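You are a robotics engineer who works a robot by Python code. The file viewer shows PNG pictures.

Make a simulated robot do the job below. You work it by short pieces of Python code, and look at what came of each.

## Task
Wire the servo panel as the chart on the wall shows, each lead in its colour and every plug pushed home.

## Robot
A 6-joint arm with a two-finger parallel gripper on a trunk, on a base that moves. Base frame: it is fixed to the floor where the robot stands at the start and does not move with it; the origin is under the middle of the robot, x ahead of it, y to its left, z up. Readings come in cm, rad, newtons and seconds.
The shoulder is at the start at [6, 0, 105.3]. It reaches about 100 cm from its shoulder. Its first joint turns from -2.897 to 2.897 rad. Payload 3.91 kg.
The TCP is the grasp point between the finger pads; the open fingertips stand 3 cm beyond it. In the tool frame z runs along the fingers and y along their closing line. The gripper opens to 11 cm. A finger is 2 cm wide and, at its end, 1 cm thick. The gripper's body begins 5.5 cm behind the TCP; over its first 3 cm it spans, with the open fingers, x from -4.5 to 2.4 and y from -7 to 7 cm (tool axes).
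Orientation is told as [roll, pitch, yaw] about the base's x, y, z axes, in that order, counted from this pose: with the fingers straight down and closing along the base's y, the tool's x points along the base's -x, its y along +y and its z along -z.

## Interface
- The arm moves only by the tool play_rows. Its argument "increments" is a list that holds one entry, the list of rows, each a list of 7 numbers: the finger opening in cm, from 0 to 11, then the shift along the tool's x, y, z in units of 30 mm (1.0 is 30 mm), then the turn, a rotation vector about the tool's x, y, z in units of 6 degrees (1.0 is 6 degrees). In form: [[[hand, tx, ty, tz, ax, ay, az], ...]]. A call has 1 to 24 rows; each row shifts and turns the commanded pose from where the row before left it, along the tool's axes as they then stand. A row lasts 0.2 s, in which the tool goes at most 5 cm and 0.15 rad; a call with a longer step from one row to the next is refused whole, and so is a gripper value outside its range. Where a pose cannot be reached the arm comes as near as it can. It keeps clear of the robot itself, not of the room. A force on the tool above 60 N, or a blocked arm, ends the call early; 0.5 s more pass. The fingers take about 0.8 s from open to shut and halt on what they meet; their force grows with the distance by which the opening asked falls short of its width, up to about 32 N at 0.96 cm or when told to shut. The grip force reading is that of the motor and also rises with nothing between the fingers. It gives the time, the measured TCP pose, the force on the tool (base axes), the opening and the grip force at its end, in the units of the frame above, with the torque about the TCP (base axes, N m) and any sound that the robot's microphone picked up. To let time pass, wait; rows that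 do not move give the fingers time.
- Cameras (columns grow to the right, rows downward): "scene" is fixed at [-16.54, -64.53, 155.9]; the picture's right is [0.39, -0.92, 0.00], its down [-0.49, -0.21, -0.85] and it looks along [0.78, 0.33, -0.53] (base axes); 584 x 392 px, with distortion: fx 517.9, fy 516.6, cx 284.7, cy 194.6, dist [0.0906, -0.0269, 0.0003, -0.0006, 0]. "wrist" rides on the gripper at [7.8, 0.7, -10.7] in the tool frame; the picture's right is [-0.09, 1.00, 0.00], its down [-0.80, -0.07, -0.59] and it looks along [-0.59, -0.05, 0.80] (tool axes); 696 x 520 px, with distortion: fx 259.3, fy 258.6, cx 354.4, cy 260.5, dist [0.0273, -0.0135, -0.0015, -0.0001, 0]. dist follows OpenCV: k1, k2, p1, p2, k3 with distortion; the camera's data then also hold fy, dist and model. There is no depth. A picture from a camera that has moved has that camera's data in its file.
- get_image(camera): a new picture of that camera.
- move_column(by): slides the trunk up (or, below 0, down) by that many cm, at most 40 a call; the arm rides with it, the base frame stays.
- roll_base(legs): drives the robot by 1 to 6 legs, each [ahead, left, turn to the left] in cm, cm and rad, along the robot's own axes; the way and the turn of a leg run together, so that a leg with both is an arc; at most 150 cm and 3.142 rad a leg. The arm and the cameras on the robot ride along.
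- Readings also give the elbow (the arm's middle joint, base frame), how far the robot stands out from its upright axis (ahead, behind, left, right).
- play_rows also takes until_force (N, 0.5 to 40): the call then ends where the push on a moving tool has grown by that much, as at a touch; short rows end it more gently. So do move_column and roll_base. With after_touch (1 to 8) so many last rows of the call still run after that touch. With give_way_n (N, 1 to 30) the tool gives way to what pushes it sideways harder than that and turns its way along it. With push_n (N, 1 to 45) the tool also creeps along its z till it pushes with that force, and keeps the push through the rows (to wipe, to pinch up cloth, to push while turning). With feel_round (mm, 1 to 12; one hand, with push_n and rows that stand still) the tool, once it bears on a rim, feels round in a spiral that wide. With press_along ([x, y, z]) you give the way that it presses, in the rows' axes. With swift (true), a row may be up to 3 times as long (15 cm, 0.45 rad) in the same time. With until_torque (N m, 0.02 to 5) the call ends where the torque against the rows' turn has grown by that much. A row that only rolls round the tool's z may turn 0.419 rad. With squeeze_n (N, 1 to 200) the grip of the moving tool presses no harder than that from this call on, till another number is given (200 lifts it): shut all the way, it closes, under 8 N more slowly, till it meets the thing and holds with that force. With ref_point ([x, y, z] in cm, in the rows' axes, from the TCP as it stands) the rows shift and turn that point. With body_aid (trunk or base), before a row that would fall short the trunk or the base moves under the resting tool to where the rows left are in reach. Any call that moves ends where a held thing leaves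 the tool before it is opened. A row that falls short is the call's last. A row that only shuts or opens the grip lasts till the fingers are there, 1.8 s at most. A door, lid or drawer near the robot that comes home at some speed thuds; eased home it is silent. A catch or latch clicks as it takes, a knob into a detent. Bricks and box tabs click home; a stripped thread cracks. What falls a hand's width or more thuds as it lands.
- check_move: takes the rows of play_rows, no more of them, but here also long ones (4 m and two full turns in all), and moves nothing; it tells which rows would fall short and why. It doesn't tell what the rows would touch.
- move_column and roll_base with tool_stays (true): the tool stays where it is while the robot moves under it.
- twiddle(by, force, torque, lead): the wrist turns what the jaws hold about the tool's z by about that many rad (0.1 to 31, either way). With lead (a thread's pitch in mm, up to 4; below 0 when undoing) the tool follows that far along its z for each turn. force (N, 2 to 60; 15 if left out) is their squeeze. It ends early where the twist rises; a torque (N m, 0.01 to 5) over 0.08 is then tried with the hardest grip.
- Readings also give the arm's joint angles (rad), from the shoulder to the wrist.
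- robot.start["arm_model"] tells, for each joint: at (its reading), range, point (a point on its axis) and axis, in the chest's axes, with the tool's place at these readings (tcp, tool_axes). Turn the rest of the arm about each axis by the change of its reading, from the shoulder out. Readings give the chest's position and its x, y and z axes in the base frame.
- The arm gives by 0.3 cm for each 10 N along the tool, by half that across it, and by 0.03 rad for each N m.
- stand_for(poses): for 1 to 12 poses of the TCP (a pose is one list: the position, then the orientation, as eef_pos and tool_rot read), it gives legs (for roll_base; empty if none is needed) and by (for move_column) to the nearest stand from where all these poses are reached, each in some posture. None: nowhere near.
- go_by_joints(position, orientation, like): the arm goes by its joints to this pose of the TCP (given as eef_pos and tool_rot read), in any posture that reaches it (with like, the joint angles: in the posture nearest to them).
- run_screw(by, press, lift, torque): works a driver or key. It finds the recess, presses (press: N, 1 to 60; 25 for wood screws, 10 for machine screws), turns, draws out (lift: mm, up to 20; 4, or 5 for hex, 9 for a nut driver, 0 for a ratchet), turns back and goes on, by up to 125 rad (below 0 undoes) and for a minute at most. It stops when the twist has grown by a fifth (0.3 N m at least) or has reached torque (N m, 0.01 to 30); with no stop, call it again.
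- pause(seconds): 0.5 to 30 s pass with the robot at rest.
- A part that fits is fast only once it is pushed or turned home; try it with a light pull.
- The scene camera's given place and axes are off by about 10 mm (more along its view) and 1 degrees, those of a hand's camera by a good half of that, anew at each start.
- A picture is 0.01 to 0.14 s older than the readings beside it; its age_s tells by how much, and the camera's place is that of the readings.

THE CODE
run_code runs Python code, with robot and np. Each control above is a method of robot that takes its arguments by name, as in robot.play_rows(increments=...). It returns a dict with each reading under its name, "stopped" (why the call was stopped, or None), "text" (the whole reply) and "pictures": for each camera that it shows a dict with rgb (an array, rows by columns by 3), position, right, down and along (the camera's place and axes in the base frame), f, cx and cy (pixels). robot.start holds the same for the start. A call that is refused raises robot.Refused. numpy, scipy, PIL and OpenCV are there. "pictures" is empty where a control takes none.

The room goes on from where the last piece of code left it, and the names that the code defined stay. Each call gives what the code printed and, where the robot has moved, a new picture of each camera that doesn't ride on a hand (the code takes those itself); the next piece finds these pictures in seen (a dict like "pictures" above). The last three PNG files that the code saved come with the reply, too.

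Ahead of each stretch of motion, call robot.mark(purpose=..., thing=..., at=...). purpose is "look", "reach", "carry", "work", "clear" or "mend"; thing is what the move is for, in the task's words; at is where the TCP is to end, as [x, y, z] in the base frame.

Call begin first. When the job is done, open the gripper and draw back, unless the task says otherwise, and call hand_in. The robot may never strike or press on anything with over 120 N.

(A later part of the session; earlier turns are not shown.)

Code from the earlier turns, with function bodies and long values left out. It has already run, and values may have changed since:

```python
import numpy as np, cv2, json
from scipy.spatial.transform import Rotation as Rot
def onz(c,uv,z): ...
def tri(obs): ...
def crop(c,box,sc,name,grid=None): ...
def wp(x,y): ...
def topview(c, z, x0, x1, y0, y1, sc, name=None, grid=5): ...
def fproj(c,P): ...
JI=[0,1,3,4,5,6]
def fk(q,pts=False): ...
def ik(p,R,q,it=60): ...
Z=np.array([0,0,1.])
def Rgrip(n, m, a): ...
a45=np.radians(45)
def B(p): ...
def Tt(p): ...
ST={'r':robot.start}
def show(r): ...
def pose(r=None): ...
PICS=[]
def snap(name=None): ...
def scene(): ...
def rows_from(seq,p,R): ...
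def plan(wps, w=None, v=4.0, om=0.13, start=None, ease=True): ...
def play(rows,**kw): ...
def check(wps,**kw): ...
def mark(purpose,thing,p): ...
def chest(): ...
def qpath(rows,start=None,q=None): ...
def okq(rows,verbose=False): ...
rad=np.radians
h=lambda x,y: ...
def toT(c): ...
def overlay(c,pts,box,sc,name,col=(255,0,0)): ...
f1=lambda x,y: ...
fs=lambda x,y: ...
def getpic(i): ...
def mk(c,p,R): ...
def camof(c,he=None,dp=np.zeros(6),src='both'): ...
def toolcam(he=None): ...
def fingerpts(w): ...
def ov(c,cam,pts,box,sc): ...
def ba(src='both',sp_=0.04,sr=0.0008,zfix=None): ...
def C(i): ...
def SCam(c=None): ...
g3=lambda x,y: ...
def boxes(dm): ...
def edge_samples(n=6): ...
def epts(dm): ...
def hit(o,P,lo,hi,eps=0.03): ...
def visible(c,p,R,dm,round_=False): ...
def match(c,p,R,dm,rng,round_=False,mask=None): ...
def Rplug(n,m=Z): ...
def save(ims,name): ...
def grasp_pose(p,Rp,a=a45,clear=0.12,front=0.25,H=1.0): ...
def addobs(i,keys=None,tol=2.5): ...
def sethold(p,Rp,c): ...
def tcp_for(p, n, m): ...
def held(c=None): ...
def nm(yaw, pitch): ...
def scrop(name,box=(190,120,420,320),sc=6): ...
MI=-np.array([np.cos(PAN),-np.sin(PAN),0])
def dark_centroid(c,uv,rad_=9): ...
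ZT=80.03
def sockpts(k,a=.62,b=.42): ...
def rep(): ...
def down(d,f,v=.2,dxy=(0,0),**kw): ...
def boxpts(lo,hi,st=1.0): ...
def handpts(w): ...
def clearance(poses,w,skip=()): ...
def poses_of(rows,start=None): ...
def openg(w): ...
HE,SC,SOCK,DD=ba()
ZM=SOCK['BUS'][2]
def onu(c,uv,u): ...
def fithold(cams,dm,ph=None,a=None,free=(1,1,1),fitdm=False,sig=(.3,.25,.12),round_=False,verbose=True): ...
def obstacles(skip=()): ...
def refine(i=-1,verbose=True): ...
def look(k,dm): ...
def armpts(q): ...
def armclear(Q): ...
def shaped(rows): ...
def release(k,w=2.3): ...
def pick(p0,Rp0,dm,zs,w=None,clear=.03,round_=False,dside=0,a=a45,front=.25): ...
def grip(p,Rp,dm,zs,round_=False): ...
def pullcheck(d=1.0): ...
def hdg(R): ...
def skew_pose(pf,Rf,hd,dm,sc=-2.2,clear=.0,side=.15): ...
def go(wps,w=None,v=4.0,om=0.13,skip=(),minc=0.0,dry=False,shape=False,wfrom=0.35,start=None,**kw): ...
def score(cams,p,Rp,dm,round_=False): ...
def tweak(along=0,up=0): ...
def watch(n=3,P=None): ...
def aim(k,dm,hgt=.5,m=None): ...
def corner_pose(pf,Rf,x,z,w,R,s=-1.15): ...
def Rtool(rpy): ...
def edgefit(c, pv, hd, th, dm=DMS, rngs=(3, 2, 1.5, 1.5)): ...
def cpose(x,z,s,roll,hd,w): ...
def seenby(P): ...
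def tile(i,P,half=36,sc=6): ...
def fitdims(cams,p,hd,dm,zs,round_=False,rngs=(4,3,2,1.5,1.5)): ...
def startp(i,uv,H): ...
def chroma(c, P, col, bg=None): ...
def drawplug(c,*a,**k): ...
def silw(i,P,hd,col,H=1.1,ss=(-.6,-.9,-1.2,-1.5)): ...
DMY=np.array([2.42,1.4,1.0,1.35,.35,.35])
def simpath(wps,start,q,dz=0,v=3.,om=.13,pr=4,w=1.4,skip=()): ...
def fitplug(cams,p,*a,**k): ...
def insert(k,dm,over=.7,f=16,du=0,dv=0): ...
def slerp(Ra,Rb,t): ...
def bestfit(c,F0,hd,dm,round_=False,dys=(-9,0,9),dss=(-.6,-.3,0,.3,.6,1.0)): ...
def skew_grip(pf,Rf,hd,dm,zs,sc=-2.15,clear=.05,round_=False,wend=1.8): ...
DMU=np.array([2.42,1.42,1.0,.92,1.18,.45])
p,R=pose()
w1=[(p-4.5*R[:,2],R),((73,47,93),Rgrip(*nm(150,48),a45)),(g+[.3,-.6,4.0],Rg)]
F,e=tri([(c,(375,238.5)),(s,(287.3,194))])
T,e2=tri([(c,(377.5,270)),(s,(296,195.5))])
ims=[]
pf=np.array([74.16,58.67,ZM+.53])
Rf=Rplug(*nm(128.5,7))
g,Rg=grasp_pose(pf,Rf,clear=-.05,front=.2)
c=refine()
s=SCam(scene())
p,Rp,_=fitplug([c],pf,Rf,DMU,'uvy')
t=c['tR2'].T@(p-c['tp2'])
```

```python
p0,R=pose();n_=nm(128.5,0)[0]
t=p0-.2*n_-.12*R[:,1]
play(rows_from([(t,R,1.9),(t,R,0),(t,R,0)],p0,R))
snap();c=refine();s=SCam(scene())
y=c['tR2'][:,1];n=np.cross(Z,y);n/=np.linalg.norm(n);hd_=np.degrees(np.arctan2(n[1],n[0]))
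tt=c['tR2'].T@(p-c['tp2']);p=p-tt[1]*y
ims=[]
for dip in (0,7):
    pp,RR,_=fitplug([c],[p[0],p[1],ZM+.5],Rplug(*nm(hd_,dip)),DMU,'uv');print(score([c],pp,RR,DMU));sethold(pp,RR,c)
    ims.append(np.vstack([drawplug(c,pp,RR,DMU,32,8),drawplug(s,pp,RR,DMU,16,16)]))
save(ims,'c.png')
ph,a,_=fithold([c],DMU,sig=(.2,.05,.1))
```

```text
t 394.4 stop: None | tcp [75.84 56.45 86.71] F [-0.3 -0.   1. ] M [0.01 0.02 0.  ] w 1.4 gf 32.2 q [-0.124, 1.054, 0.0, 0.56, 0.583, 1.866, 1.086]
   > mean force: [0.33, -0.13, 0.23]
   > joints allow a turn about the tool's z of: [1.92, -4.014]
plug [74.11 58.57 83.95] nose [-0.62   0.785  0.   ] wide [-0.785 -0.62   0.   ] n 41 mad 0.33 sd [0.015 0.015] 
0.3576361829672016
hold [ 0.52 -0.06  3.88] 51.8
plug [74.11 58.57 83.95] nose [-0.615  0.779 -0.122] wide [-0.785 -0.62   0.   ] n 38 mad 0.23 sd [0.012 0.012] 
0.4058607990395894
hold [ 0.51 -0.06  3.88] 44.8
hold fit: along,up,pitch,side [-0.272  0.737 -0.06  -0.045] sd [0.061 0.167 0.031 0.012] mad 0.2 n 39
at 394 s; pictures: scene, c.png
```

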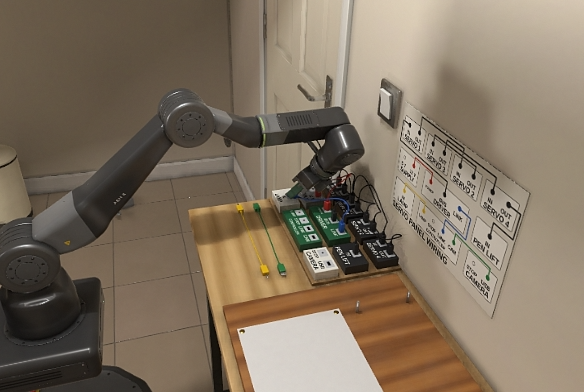

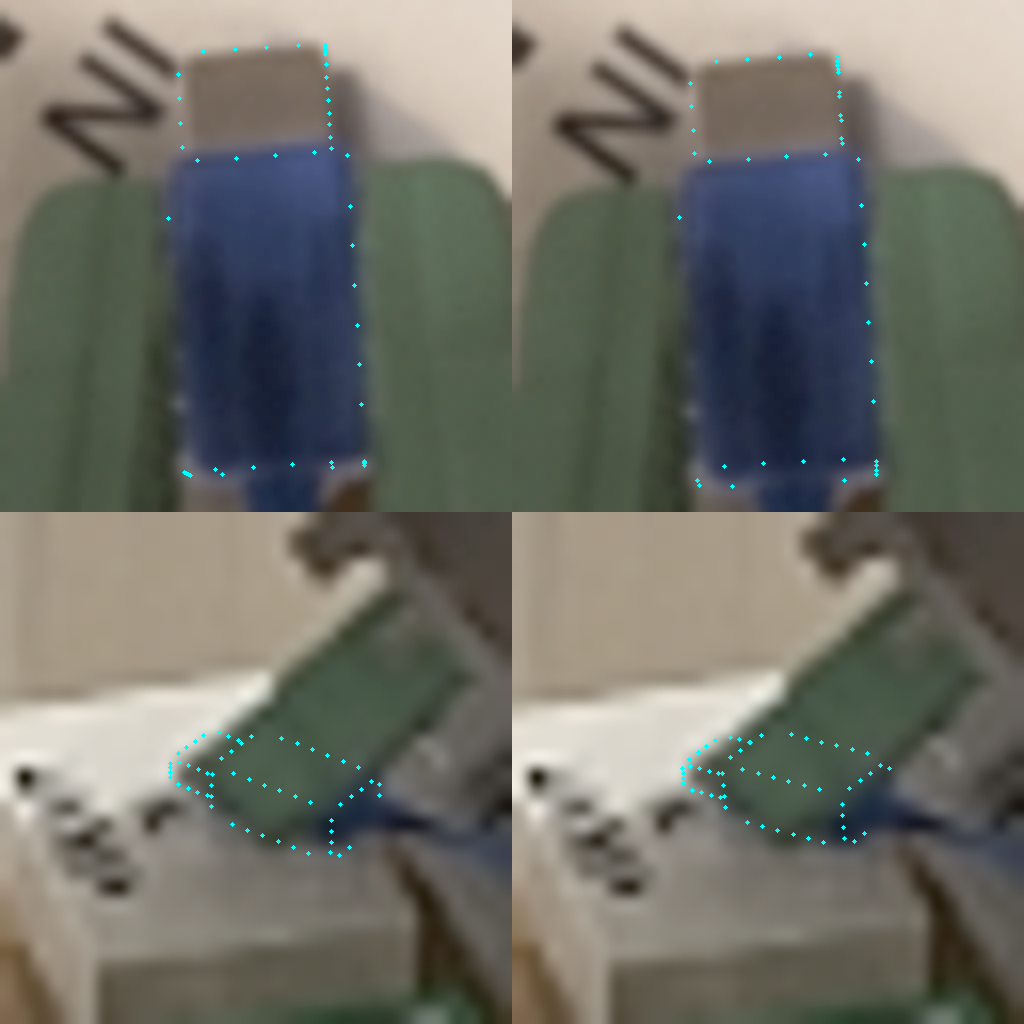

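```python
k='CLINK';S=SOCK[k];q=ST['r']['joint angles']
def ikat(pR,q,dz):
    cp,cR=chest();qq,e=ik(cR.T@(pR[0]-cp-dz*Z),cR.T@pR[1],q,200);return np.r_[qq[JI],e].round(2)
qa=[0,.6,0,1.6,0,.3,0]
for dz in (0,-6,-9,-12):
    print(dz,'CLINK',ikat(tcp_for(S,-Z,MI),qa,dz),'CCAM',ikat(tcp_for(SOCK['CCAM'],-Z,MI),qa,dz)[4],'USB',ikat(tcp_for(SOCK['USB'],-Z,MI),qa,dz)[4],
      'pick110',ikat(tcp_for((67,59,83.5),*nm(115,0)),[-.1,.8,0,.9,.8,1.7,1.3],dz)[[2,4,6]],'pick-120',ikat(tcp_for((64,39,83.5),*nm(-120,0)),[-.2,.8,0,1.1,-.7,1.6,-.8],dz)[[2,4,6]],
      'LAMPIN 90',ikat(tcp_for(SOCK['LAMPIN']+Z*3,*nm(85,90)),[-.5,1,0,.7,-.7,1.7,1.9],dz)[[2,4,6]])
print(ST['r']['trunk travel left (down, up)'])
```

```text
0 CLINK [-0.04  0.57  1.81 -1.25  0.01  1.27  0.03] CCAM 0.11 USB 0.31 pick110 [0.99 1.62 0.  ] pick-120 [1.2  1.68 0.  ] LAMPIN 90 [0.72 1.83 0.  ]
-6 CLINK [-0.13  0.46  1.64 -0.33  0.27  0.4   0.  ] CCAM 0.29 USB 0.42 pick110 [0.93 1.72 0.  ] pick-120 [1.14 1.79 0.  ] LAMPIN 90 [0.62 1.93 0.  ]
-9 CLINK [-0.14  0.42  1.59 -0.25  0.36  0.32  0.  ] CCAM 0.38 USB 0.49 pick110 [0.89 1.77 0.  ] pick-120 [1.1  1.84 0.  ] LAMPIN 90 [0.55 1.99 0.  ]
-12 CLINK [-0.14  0.39  1.54 -0.21  0.45  0.27  0.  ] CCAM 0.46 USB 0.56 pick110 [0.84 1.82 0.  ] pick-120 [1.05 1.9  0.  ] LAMPIN 90 [0.47 2.05 0.  ]
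[-29.0, 25.0]
at 394 s; pictures: none, as the robot has not moved
```

```python
wps=[tcp_for((73.7,58.4,87),*nm(128,18)),tcp_for((72.6,53,91.3),*nm(142,52)),tcp_for((72.6,46,92.5),*nm(170,83)),tcp_for(S+[-.7,0,8.8],-Z,MI)]
mark('carry','blue plug to CONTROLLER LINK',wps[-1][0]-6*Z)
go(wps,v=3.2,om=.13,minc=.5)
r=robot.move_column(by=-6);ST['r']=r;show(r)
snap('a.png');c=refine();s=scrop('b.png',(260,150,400,280),8)
ph,a,_=fithold([C(-1)],DMU,sig=(.2,.1,.03))
hp,hR=held(c);save([drawplug(c,hp,hR,DMU,50,8,sockpts(k,.62,.25)),drawplug(s,hp,hR,DMU,20,20,sockpts(k,.62,.25))],'c.png')
```

```text
rows 15 min elbow 0.59 wrist 0.35 1.84 clear []
t 397.9 stop: None | tcp [71.4  42.66 95.26] F [-0.3 -0.2 -0.3] M [ 0.03  0.02 -0.01] w 1.39 gf 31.6 q [-0.127, 0.415, 0.0, 1.609, -0.236, 0.349, 0.298]
   > joints allow a turn about the tool's z of: [2.618, -3.316]
t 399.2 stop: None | tcp [71.27 42.74 89.48] F [0.6 0.7 0.2] M [0.03 0.   0.02] w 1.39 gf 32.0 q [-0.127, 0.417, 0.0, 1.614, -0.243, 0.344, 0.309]
refine 6 [ 0.049 -0.053 -0.1  ] mad 0.25
hold fit: along,up,pitch,side [-0.002 -0.014 -0.055 -0.027] sd [0.031 0.083 0.023 0.012] mad 0.22 n 45
at 399 s; pictures: scene, a.png, b.png, c.png
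```

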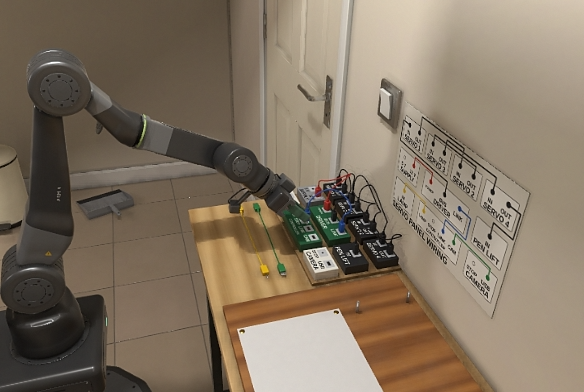

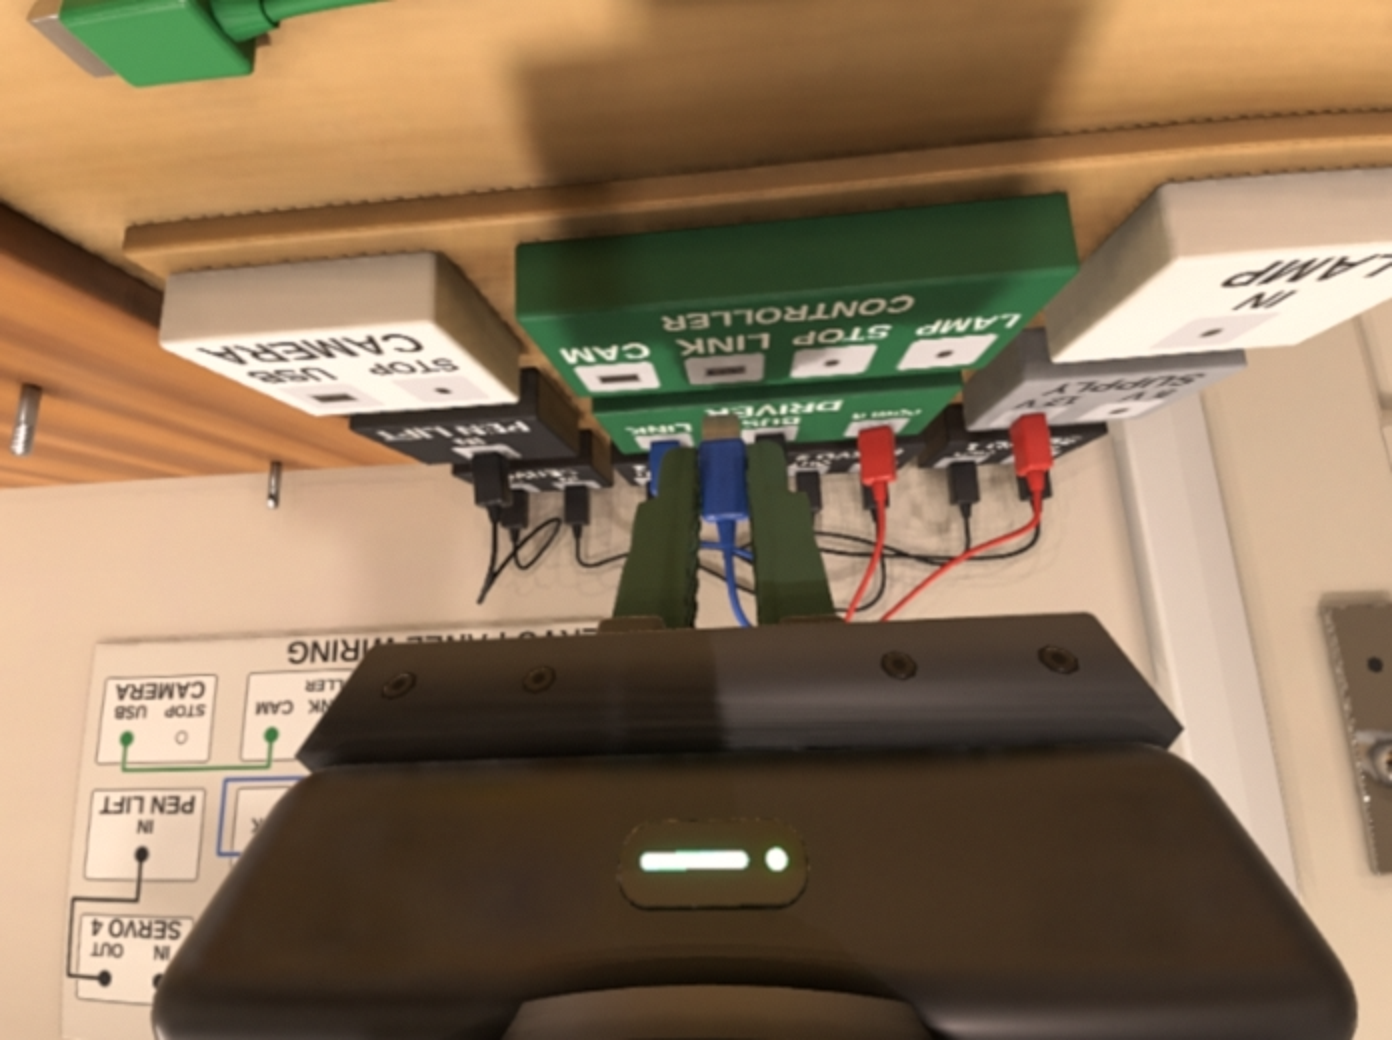

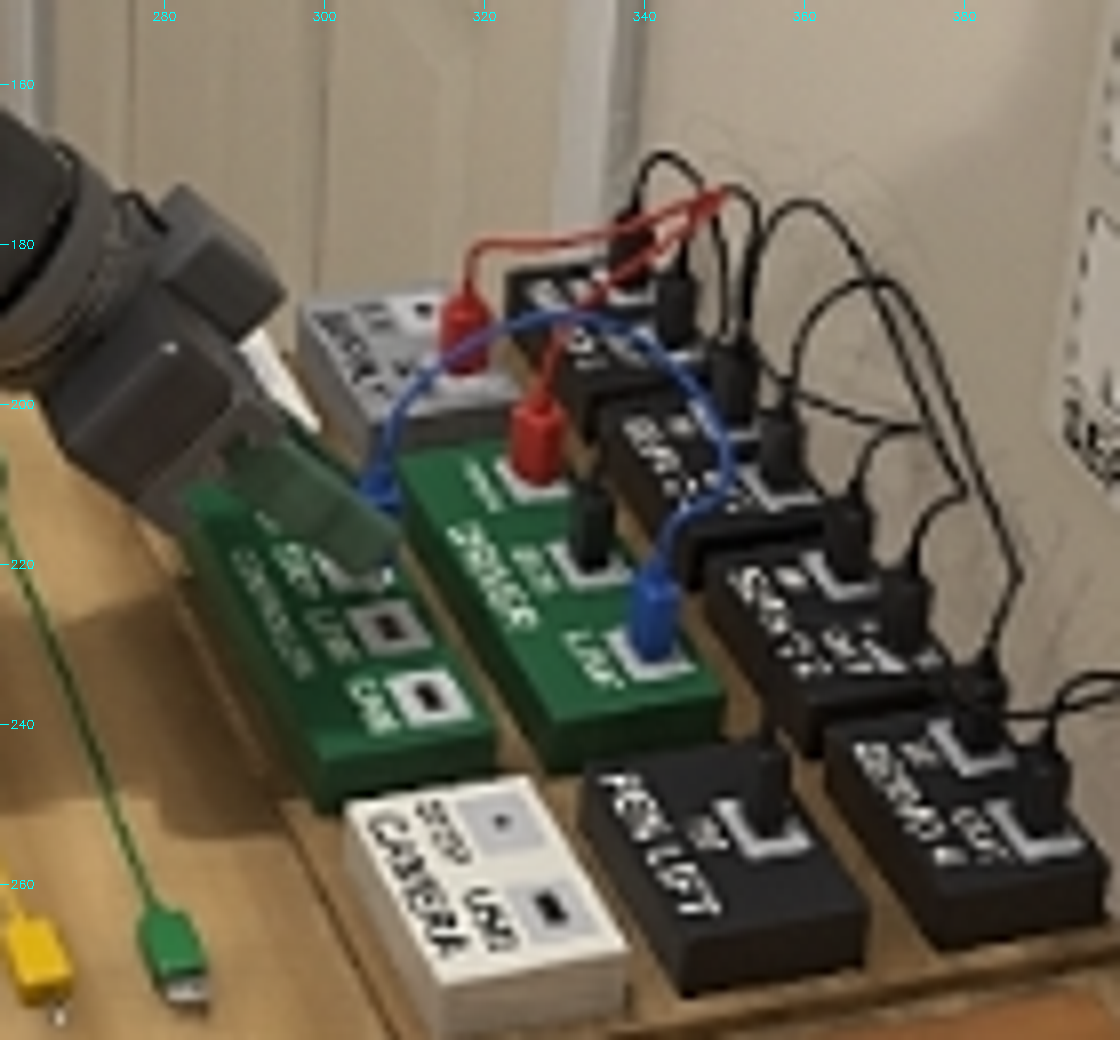

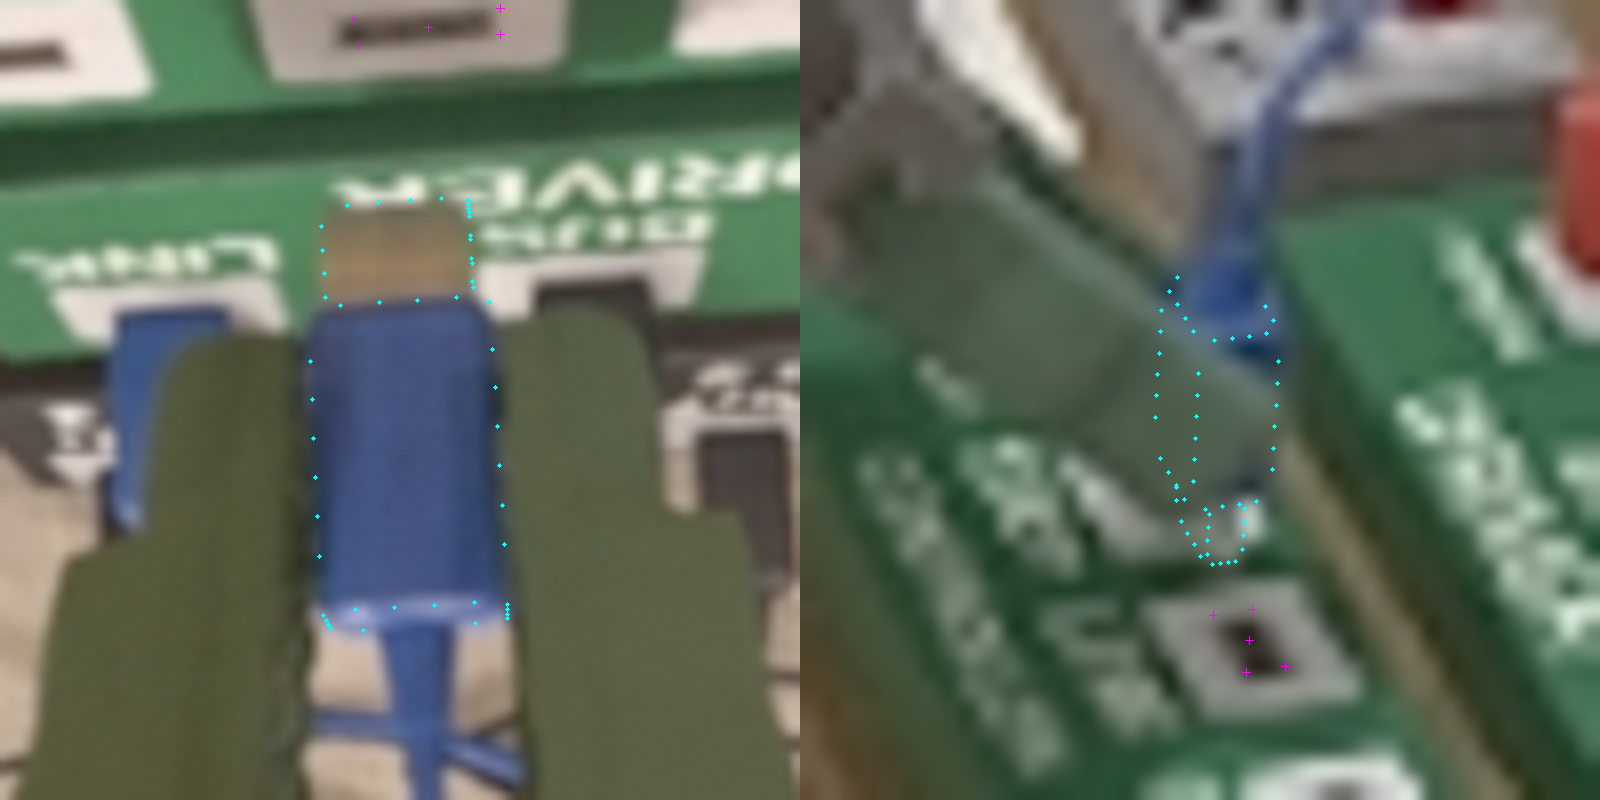

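```python
def sockoff(i,k,show=False):
    c=C(i);S=SOCK[k]
    if (S-c['position'])@c['along']<3: return None
    uv=fproj(c,S)[0];dist=np.linalg.norm(S-c['position'])
    if not(30<uv[0]<666 and 25<uv[1]<295) or (280<uv[0]<440 and uv[1]>200) or dist>24: return None
    el=(c['position']-S)[2]/dist
    if el<.38: return None
    sc=40;a=topview(c,ZM,S[0]-.8,S[0]+.8,S[1]-1.,S[1]+1.,sc,grid=100).astype(float).mean(2)
    hi=np.percentile(a,80);lo=np.percentile(a[18:46,16:64],5);m=np.clip((hi-a)/(hi-lo),0,1)>.4
    n,lab=cv2.connectedComponents(m.astype(np.uint8));j=lab[32,40]
    if j==0: return None
    ys,xs=np.where(lab==j)
    if ys.min()==0 or xs.min()==0 or ys.max()==63 or xs.max()==79: return None
    return np.array([.8-ys.mean()/sc,1.-xs.mean()/sc,(ys.max()-ys.min()+1)/sc,(xs.max()-xs.min()+1)/sc,dist])
for k_ in ('CLINK','CCAM','USB','CLAMP','LAMPIN','CSTOP','KSTOP'):
    A=[(i,sockoff(i,k_)) for i in range(len(PICS))];A=[(i,a) for i,a in A if a is not None]
    M=np.array([a for i,a in A]);print(k_,len(A),'median',np.median(M,0).round(3),'sd',M[:,:2].std(0).round(3),'last',[(i,a[:2].round(2).tolist()) for i,a in A[-5:]])
```

```text
CLINK 15 median [ 5.0000e-03 -1.1700e-01  6.2500e-01  1.3750e+00  1.1409e+01] sd [0.022 0.027] last [(133, [0.0, -0.12]), (134, [-0.0, -0.12]), (135, [0.07, -0.05]), (136, [0.01, -0.08]), (140, [0.01, -0.12])]
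CCAM 15 median [1.000e-02 9.000e-03 6.000e-01 1.375e+00 1.211e+01] sd [0.024 0.029] last [(133, [0.01, 0.02]), (134, [0.0, 0.03]), (135, [0.08, 0.04]), (136, [0.01, 0.04]), (140, [0.0, 0.01])]
USB 14 median [ 0.0000e+00 -1.3000e-02  6.2500e-01  1.3750e+00  1.9927e+01] sd [0.048 0.014] last [(120, [0.0, -0.02]), (121, [0.0, 0.01]), (122, [0.0, 0.0]), (133, [0.01, -0.02]), (134, [0.01, -0.02])]
CLAMP 17 median [7.0000e-03 5.0000e-03 4.7500e-01 5.0000e-01 1.4847e+01] sd [0.017 0.012] last [(124, [0.0, 0.01]), (125, [0.03, 0.03]), (133, [0.01, 0.01]), (134, [-0.0, -0.0]), (140, [0.01, 0.01])]
LAMPIN 19 median [ 7.0000e-03 -4.0000e-03  4.7500e-01  4.7500e-01  1.9696e+01] sd [0.028 0.047] last [(92, [0.03, -0.03]), (93, [-0.01, 0.0]), (116, [0.0, -0.01]), (123, [0.0, -0.01]), (124, [-0.0, -0.02])]
CSTOP 17 median [ 1.2000e-02 -1.0000e-03  5.0000e-01  5.0000e-01  1.7918e+01] sd [0.026 0.032] last [(88, [0.03, 0.0]), (123, [0.01, 0.01]), (124, [0.01, 0.01]), (125, [0.04, 0.02]), (140, [0.0, 0.0])]
KSTOP 14 median [ 0.0000e+00 -1.0000e-03  4.7500e-01  4.8800e-01  1.8022e+01] sd [0.023 0.035] last [(128, [0.0, 0.0]), (133, [0.0, 0.0]), (134, [0.0, 0.0]), (135, [0.08, -0.03]), (136, [0.01, 0.09])]
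at 399 s; pictures: none, as the robot has not moved
```

```python
SOCK['CLINK']=SOCK['CLINK']+[0,-.12,0]
ST['a']-=rad(1.2)
aim(k,DMU)
r=insert(k,DMU)
look(k,DMU)
```

```text
refine 6 [ 0.049 -0.054 -0.099] mad 0.19
rows 3 min elbow 1.6 wrist 0.35 0.35 clear []
t 400.6 stop: None | tcp [72.08 43.06 88.05] F [-0.   0.1  0.2] M [-0.03 -0.02 -0.01] w 1.39 gf 31.6 q [-0.131, 0.452, 0.0, 1.604, -0.239, 0.337, 0.312]
   > joints allow a turn about the tool's z of: [2.618, -3.316]
error [-0.02  0.11  1.47]
t 403.0 stop: None | tcp [72.04 42.95 86.66] F [-2.4  0.1 14.2] M [-0.04 -0.29  0.01] w 1.39 gf 32.2 q [-0.126, 0.473, 0.0, 1.637, -0.291, 0.269, 0.361]
   > joints allow a turn about the tool's z of: [2.618, -3.316]
   > heard: snap
   plug face [74.39 42.96 83.54] above socket 0.09 nose [ 0.017  0.001 -1.   ]
at 403 s; pictures: scene, c.png
```

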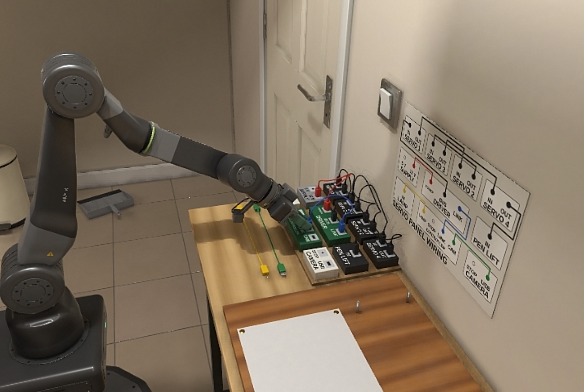

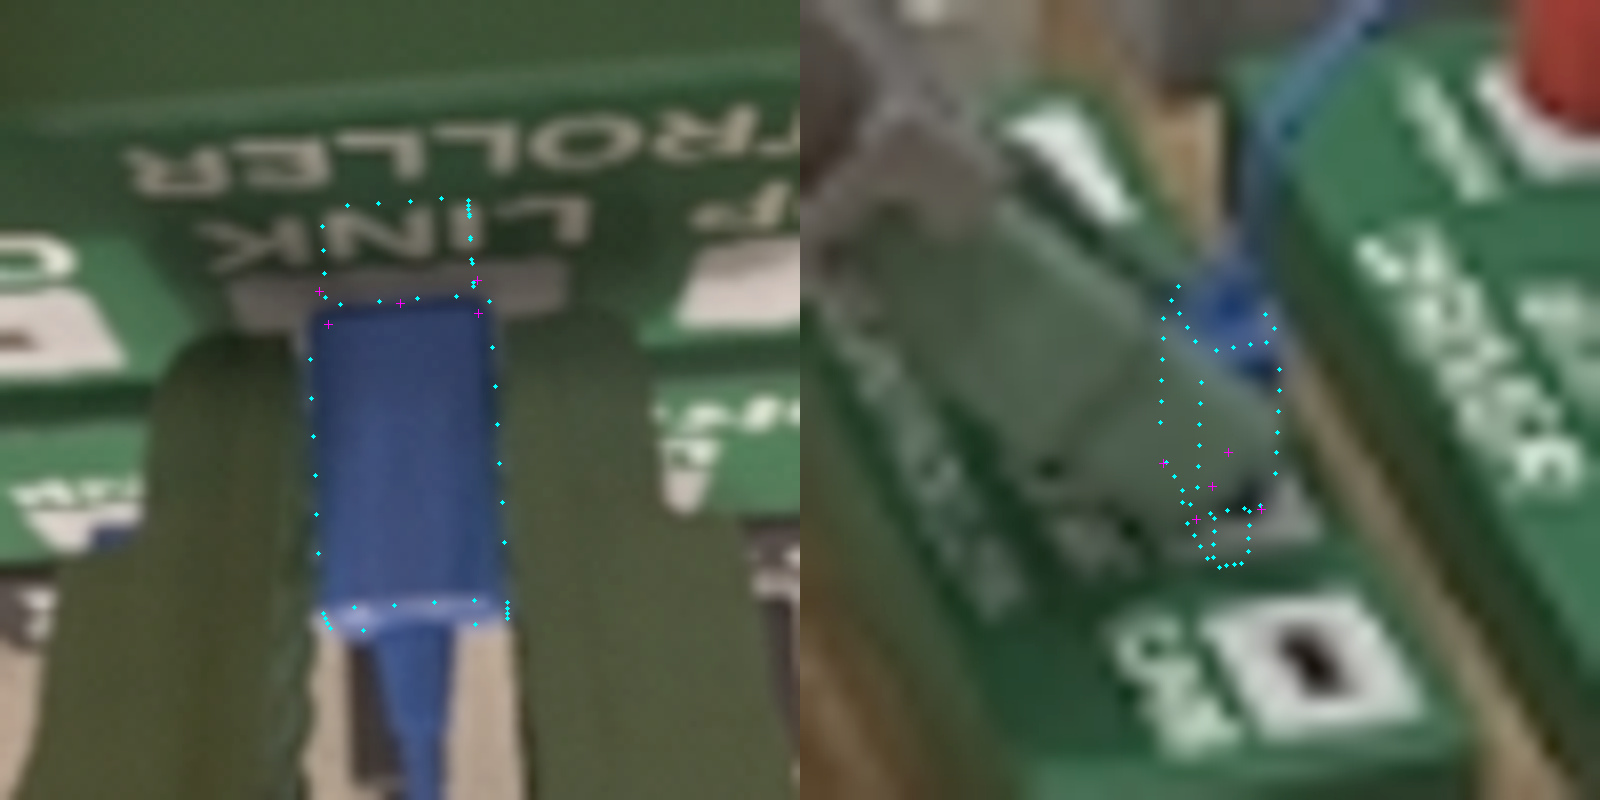

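```python
r=pullcheck(1.0)
if Tt(r['ft_force'])[2]<-2: release(k,w=2.1)
i=[j for j in range(len(PICS)) if np.linalg.norm(PICS[j]['tp']-[56.18,35.89,86.28])<.3][0];c=C(i)
pG,RG,_=fitplug([c],onz(c,h(511,457),ZT+1)-Z*.5,Rplug(nm(-92,0)[0]),DMU,'uvy');print(hdg(RG))
pY,RY,_=fitplug([c],onz(c,h(605,463),ZT+1)-Z*.5,Rplug(nm(-90,0)[0]),DMY,'uvy',round_=True)
save([drawplug(c,pG,RG,DMU,35,8),drawplug(c,pY,RY,DMY,35,8)],'c.png')
g,Rg=grasp_pose(pG,RG,clear=.08)
p,R=pose();q=ST['r']['joint angles']
w1=[(p-4.5*R[:,2],R),((65.5,39.5,90.5),slerp(R,Rg,.55)),(g+[0,.6,3.2],Rg)]
st,q1=simpath(w1,(p,R),q,skip=['CLINK'],w=2.1,v=4,om=.145)
st,q1=simpath([(g,Rg)],st,q1,w=2.1)
ST['ph'],ST['a']=np.array([.5,0,3.9]),a45
S=SOCK['CCAM']
w2=[tcp_for((65,33.3,84),*nm(-93,10)),tcp_for((67.5,35.5,87.3),*nm(-115,42)),tcp_for((71,38.3,87.6),*nm(-155,75)),tcp_for(S+[-.8,0,2.8],-Z,MI)]
st2,q2=simpath(w2+[tcp_for(S,-Z,MI)],st,q1,v=2.5,om=.12)
for p_,R_ in w2:
    hp=p_+R_@ST['ph'];n=R_@np.array([.707,0,.707]);print(np.linalg.norm(hp-3.4*n-[65.5,57.4,80.5]).round(1))
```

```text
t 403.9 stop: None | tcp [72.1  42.95 86.73] F [-2.3 -0.1 -5.2] M [-0.04  0.17 -0.01] w 1.39 gf 32.2 q [-0.127, 0.471, 0.0, 1.616, -0.255, 0.312, 0.326]
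   > mean force: [-1.52, 1.51, -3.76]
   > joints allow a turn about the tool's z of: [2.618, -3.316]
   plug face [74.38 42.94 83.55] above socket 0.1 nose [-0.006 -0.001 -1.   ]
t 405.6 stop: None | tcp [72.09 43.01 86.78] F [-0.7 -0.5 -0.4] M [-0.01  0.01  0.03] w 2.09 gf 0.0 q [-0.129, 0.471, 0.0, 1.613, -0.257, 0.318, 0.328]
   > mean force: [-0.26, 0.24, -0.45]
   > joints allow a turn about the tool's z of: [2.618, -3.316]
plug [64.68 31.97 80.53] nose [-0.04  -0.999  0.   ] wide [ 0.999 -0.04   0.   ] n 56 mad 0.23 sd [0.011 0.016 0.011] 
-92.29324358279713
plug [60.92 32.48 80.53] nose [ 0.027 -1.     0.   ] wide [1.    0.027 0.   ] n 29 mad 0.17 sd [0.032 0.021 0.028] 
rows 17 ok elbow min 1.36 |wrist| min 0.35 max step 0.15 end [-0.22  0.65  1.46 -0.78  1.36 -1.02  0.  ] []
rows 3 ok elbow min 1.47 |wrist| min 1.29 max step 0.03 end [-0.21  0.68  1.5  -0.8   1.29 -0.97  0.  ] [(0.08, 2, ('finger', 'table'))]
rows 22 ok elbow min 1.08 |wrist| min 0.27 max step 0.25 end [-0.06  0.47  1.61 -0.11  0.27  0.14  0.  ] [(0.28, 21, ('finger', 'ctl')), (1.0, 21, ('finger', 'plug CLINK'))]
21.2
21.8
22.3
21.9
at 406 s; pictures: scene, c.png
```

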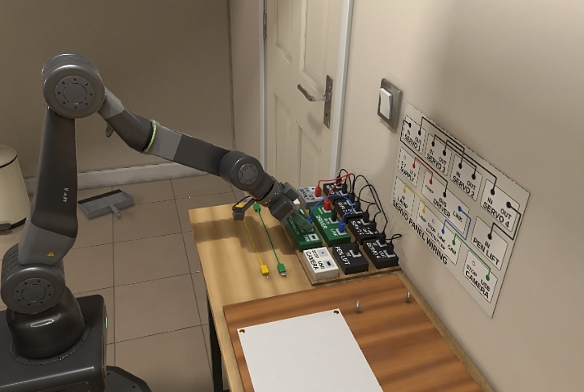

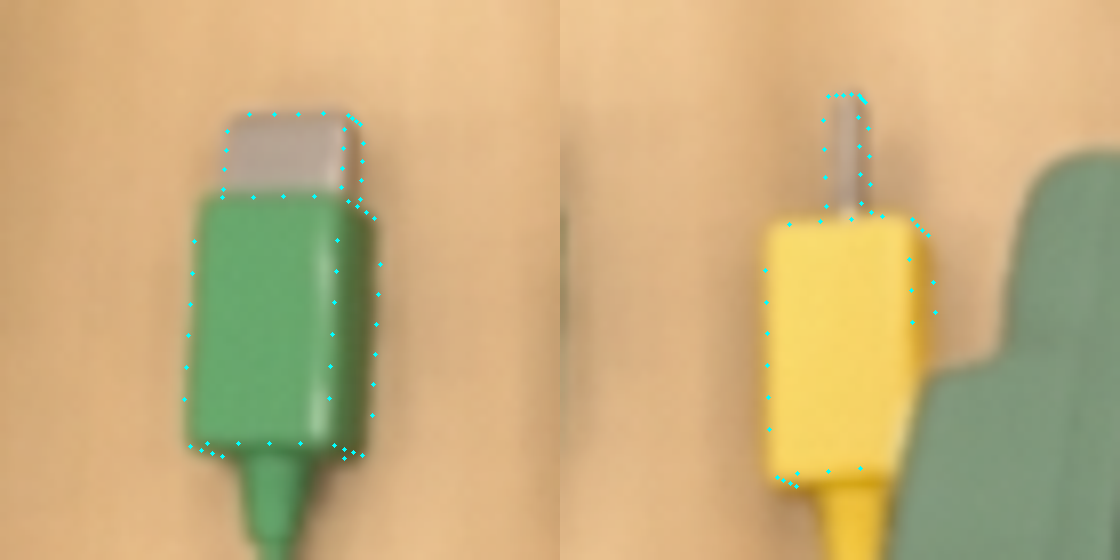

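```python
mark('reach','green lead',g)
go(w1,w=2.1,om=.145,minc=.5,skip=['CLINK'])
snap()
p,Rp=pick(pG,RG,DMU,ZT,clear=.08)
```

```text
rows 17 min elbow 1.36 wrist 0.35 1.36 clear []
t 409.3 stop: None | tcp [64.79 35.37 86.04] F [ 0.8  0.3 -0.1] M [0.   0.   0.01] w 2.09 gf 0.0 q [-0.209, 0.639, 0.0, 1.461, -0.78, 1.346, -1.03]
   > joints allow a turn about the tool's z of: [4.014, -1.92]
refine 2 [ 0.107 -0.003  0.014] mad 0.09
plug [64.75 31.93 80.53] nose [-0.056 -0.998  0.   ] wide [ 0.998 -0.056  0.   ] n 49 mad 0.23 sd [0.014 0.015 0.009] 
t 410.9 stop: None | tcp [64.87 35.1  82.86] F [1.2 0.4 0.1] M [-0.02 -0.01 -0.01] w 2.09 gf 0.1 q [-0.204, 0.688, 0.0, 1.491, -0.796, 1.306, -0.967]
   > joints allow a turn about the tool's z of: [3.84, -1.92]
refine 2 [ 0.045 -0.061  0.026] mad 0.12
plug [64.73 31.91 80.53] nose [-0.054 -0.999  0.   ] wide [ 0.999 -0.054  0.   ] n 40 mad 0.23 sd [0.01  0.014 0.008] 
in tool [0.51 0.01 3.87]
at 411 s; pictures: scene, c.png
```

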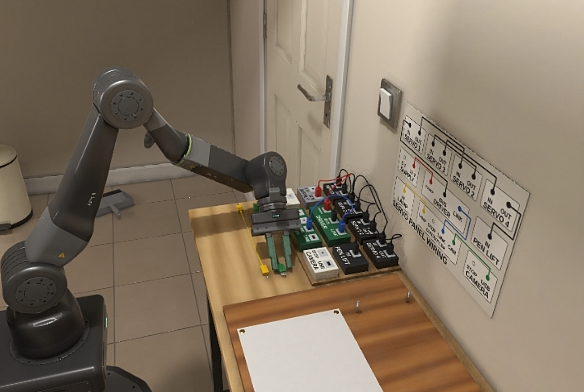

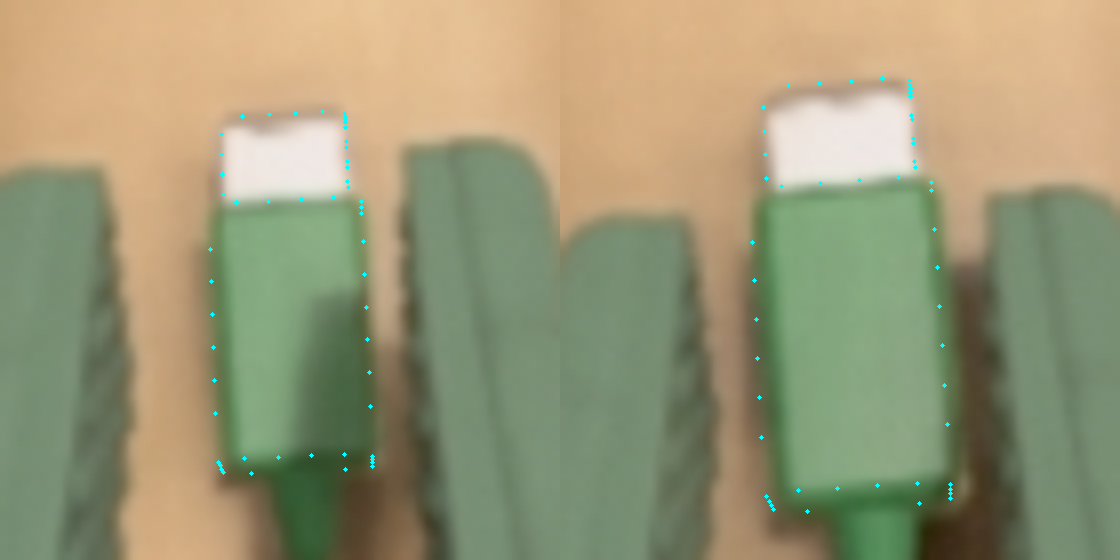

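```python
grip(p,Rp,DMU,ZT)
k='CCAM';S=SOCK[k]
w2=[tcp_for((65,33.3,84),*nm(-94,10)),tcp_for((67.5,35.8,87.2),*nm(-115,42)),tcp_for((71,38.6,87.4),*nm(-155,75)),tcp_for(S+[-.8,0,2.6],-Z,MI)]
mark('carry','green plug to CONTROLLER CAM',w2[-1][0])
go(w2,v=2.5,om=.12,minc=.3)
snap('a.png');c=refine();s=scrop('b.png',(240,160,380,290),8)
ph,a,_=fithold([C(-1)],DMU,sig=(.2,.1,.03))
hp,hR=held(c);save([drawplug(c,hp,hR,DMU,50,8,sockpts(k,.62,.25)),drawplug(s,hp,hR,DMU,20,20,sockpts(k,.62,.25))],'c.png')
```

```text
t 411.7 stop: None | tcp [64.91 35.07 82.85] F [ 0.2 -0.1 -0.1] M [-0.01 -0.02 -0.03] w 1.37 gf 31.9 q [-0.202, 0.688, 0.0, 1.489, -0.796, 1.306, -0.969]
   > mean force: [0.18, -0.2, 0.37]
   > joints allow a turn about the tool's z of: [3.84, -1.92]
refine 2 [ 0.01  -0.072  0.006] mad 0.2
plug [64.82 31.97 80.53] nose [-0.058 -0.998  0.   ] wide [ 0.998 -0.058  0.   ] n 34 mad 0.26 sd [0.01  0.017] 
hold [ 0.43 -0.05  3.82] 44.8
rows 20 min elbow 1.09 wrist 0.34 1.48 clear [(1.26, 19, ('finger', 'plug CLINK')), (1.36, 0, ('finger', 'table'))]
t 416.3 stop: None | tcp [71.16 39.28 89.3 ] F [ 0.3 -0.5  0.1] M [ 0.03  0.02 -0.01] w 1.37 gf 32.7 q [-0.051, 0.415, 0.0, 1.59, -0.068, 0.353, 0.094]
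   > joints allow a turn about the tool's z of: [2.967, -3.142]
refine 4 [-0.072  0.001 -0.037] mad 0.3
hold fit: along,up,pitch,side [-0.172  0.872 -0.008 -0.02 ] sd [0.033 0.096 0.023 0.012] mad 0.26 n 46
at 416 s; pictures: scene, a.png, b.png, c.png
```

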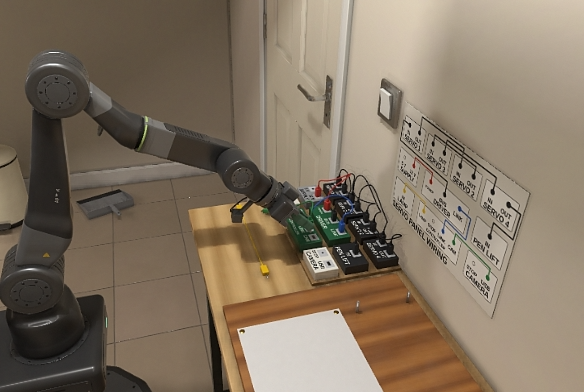

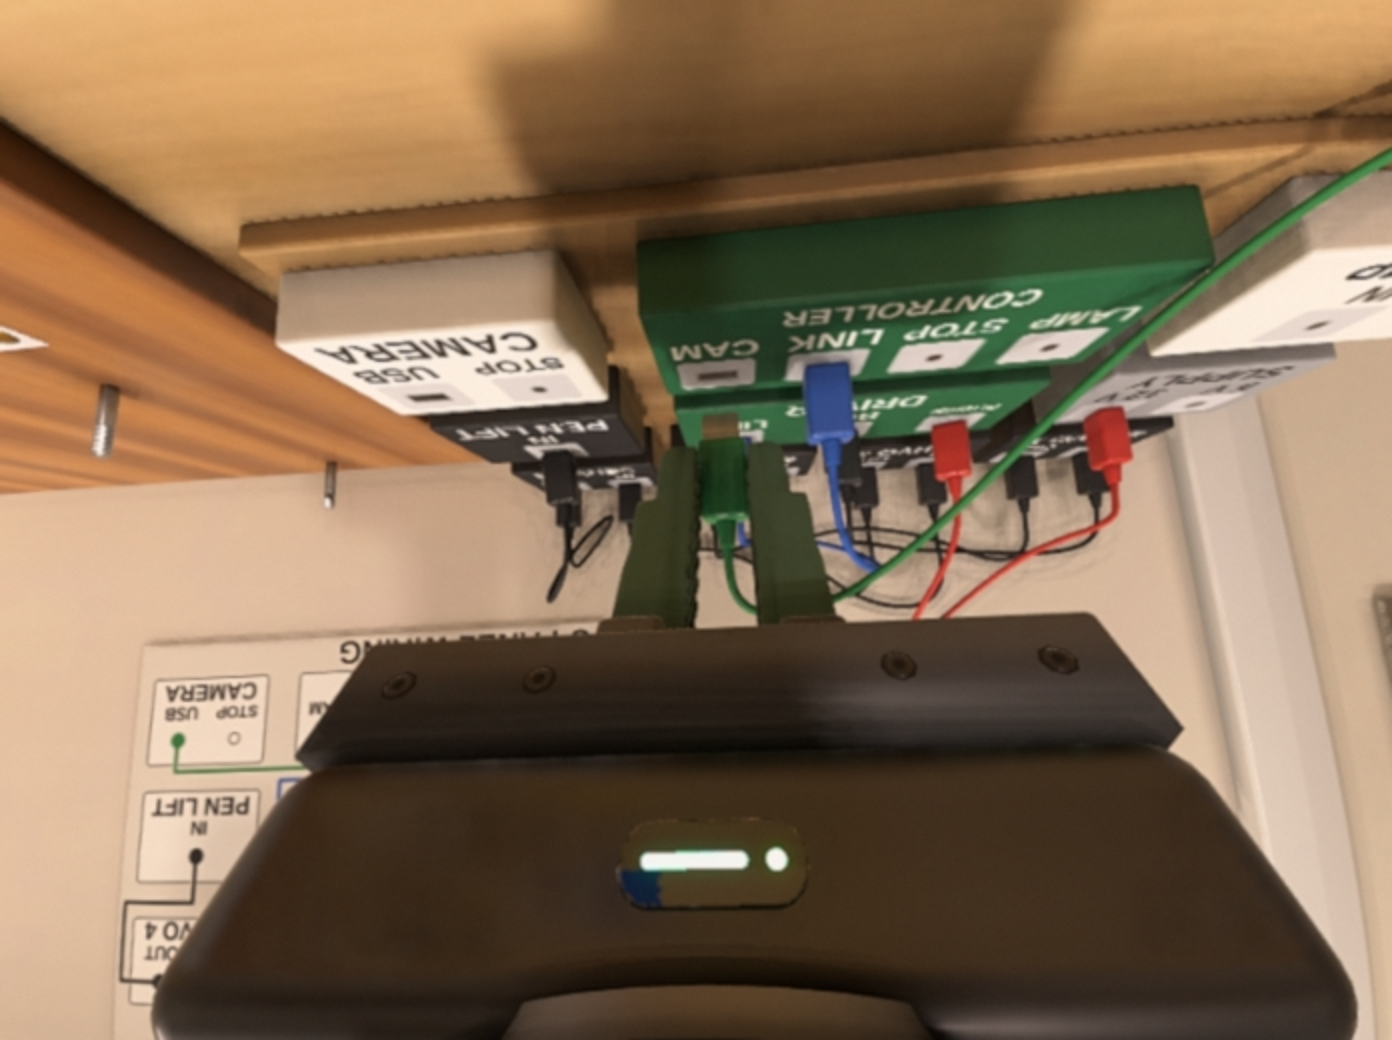

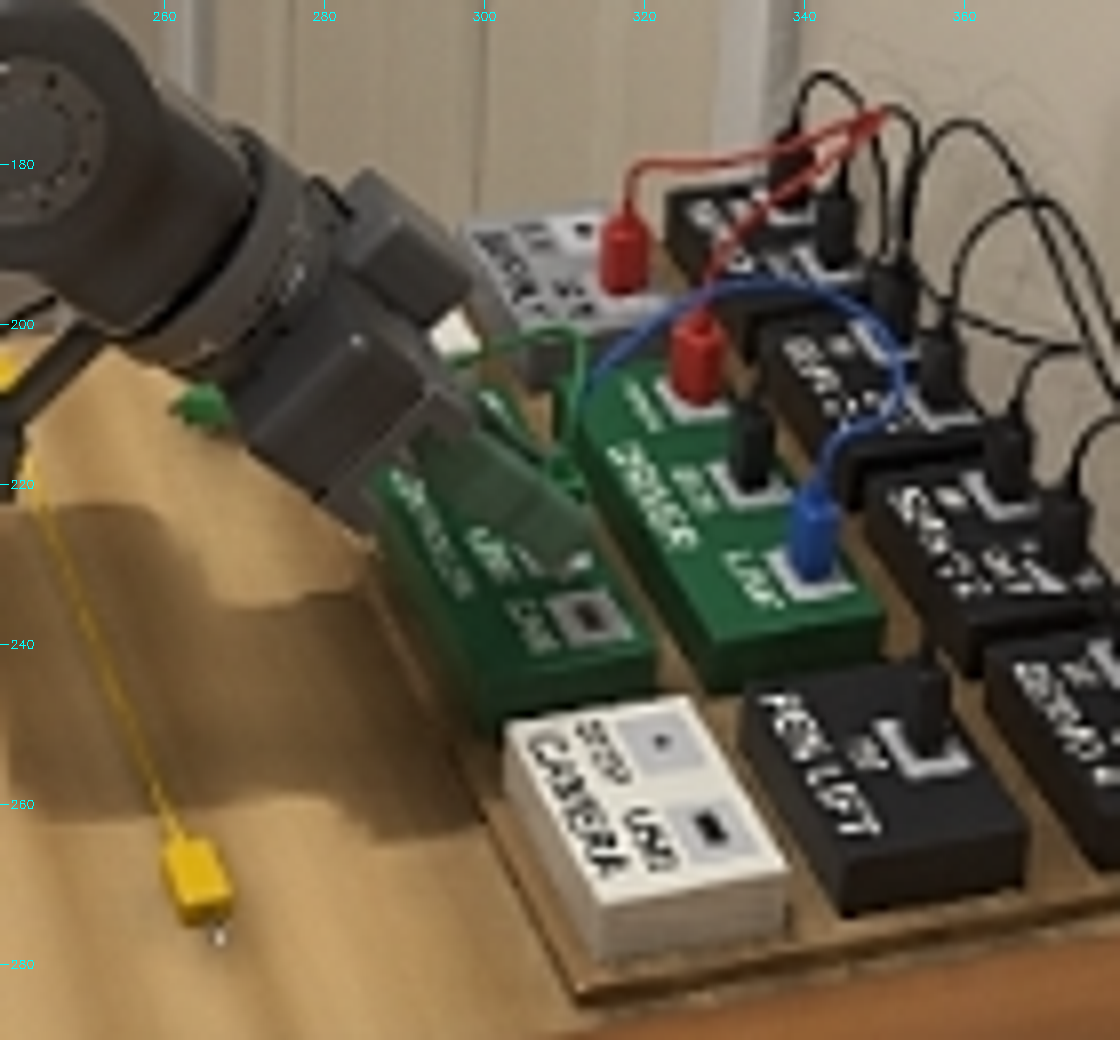

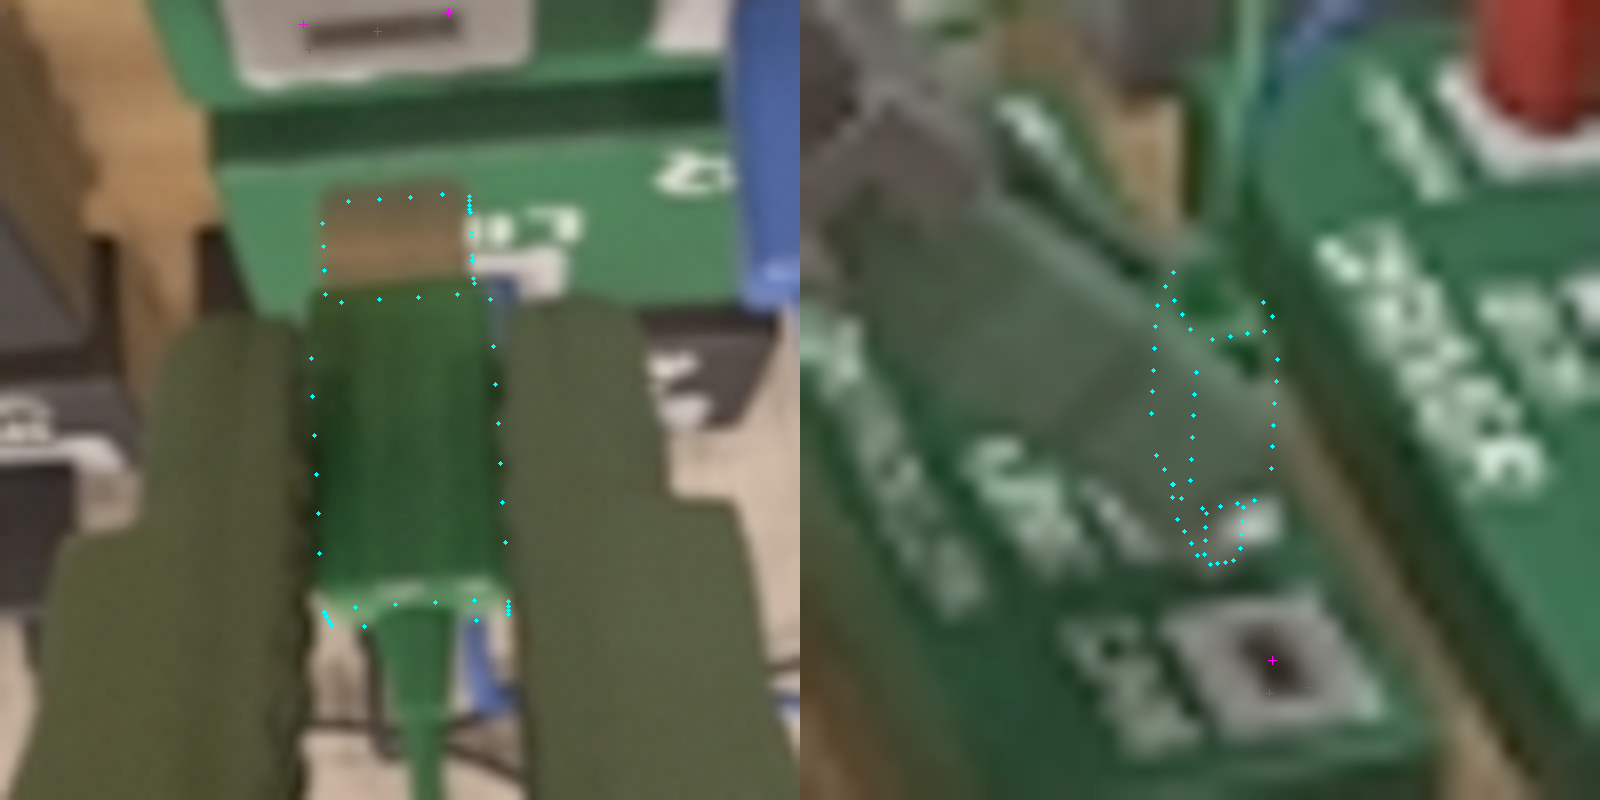

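```python
ST['ph']=np.array([.51,0,3.88])
aim(k,DMU)
r=insert(k,DMU)
look(k,DMU)
```

```text
refine 4 [-0.072  0.001 -0.037] mad 0.3
rows 3 min elbow 1.59 wrist 0.32 0.34 clear [(1.13, 0, ('finger', 'plug CLINK'))]
t 417.2 stop: None | tcp [71.88 39.23 87.76] F [-0.1  0.2 -0.3] M [-0.04  0.05 -0.01] w 1.37 gf 32.1 q [-0.051, 0.452, 0.0, 1.587, -0.094, 0.323, 0.113]
   > joints allow a turn about the tool's z of: [2.967, -3.142]
refine 6 [ 0.034 -0.038  0.021] mad 0.32
error [-0.01 -0.05  1.32]
t 419.7 stop: None | tcp [72.1  39.2  86.44] F [ 0.3  0.9 13.1] M [ 0.05 -0.3   0.02] w 1.36 gf 32.4 q [-0.051, 0.473, 0.0, 1.613, -0.106, 0.26, 0.129]
   > joints allow a turn about the tool's z of: [2.967, -3.142]
   > heard: snap
   plug face [74.52 39.19 83.36] above socket -0.09 nose [ 0.015 -0.    -1.   ]
at 420 s; pictures: scene, c.png
```

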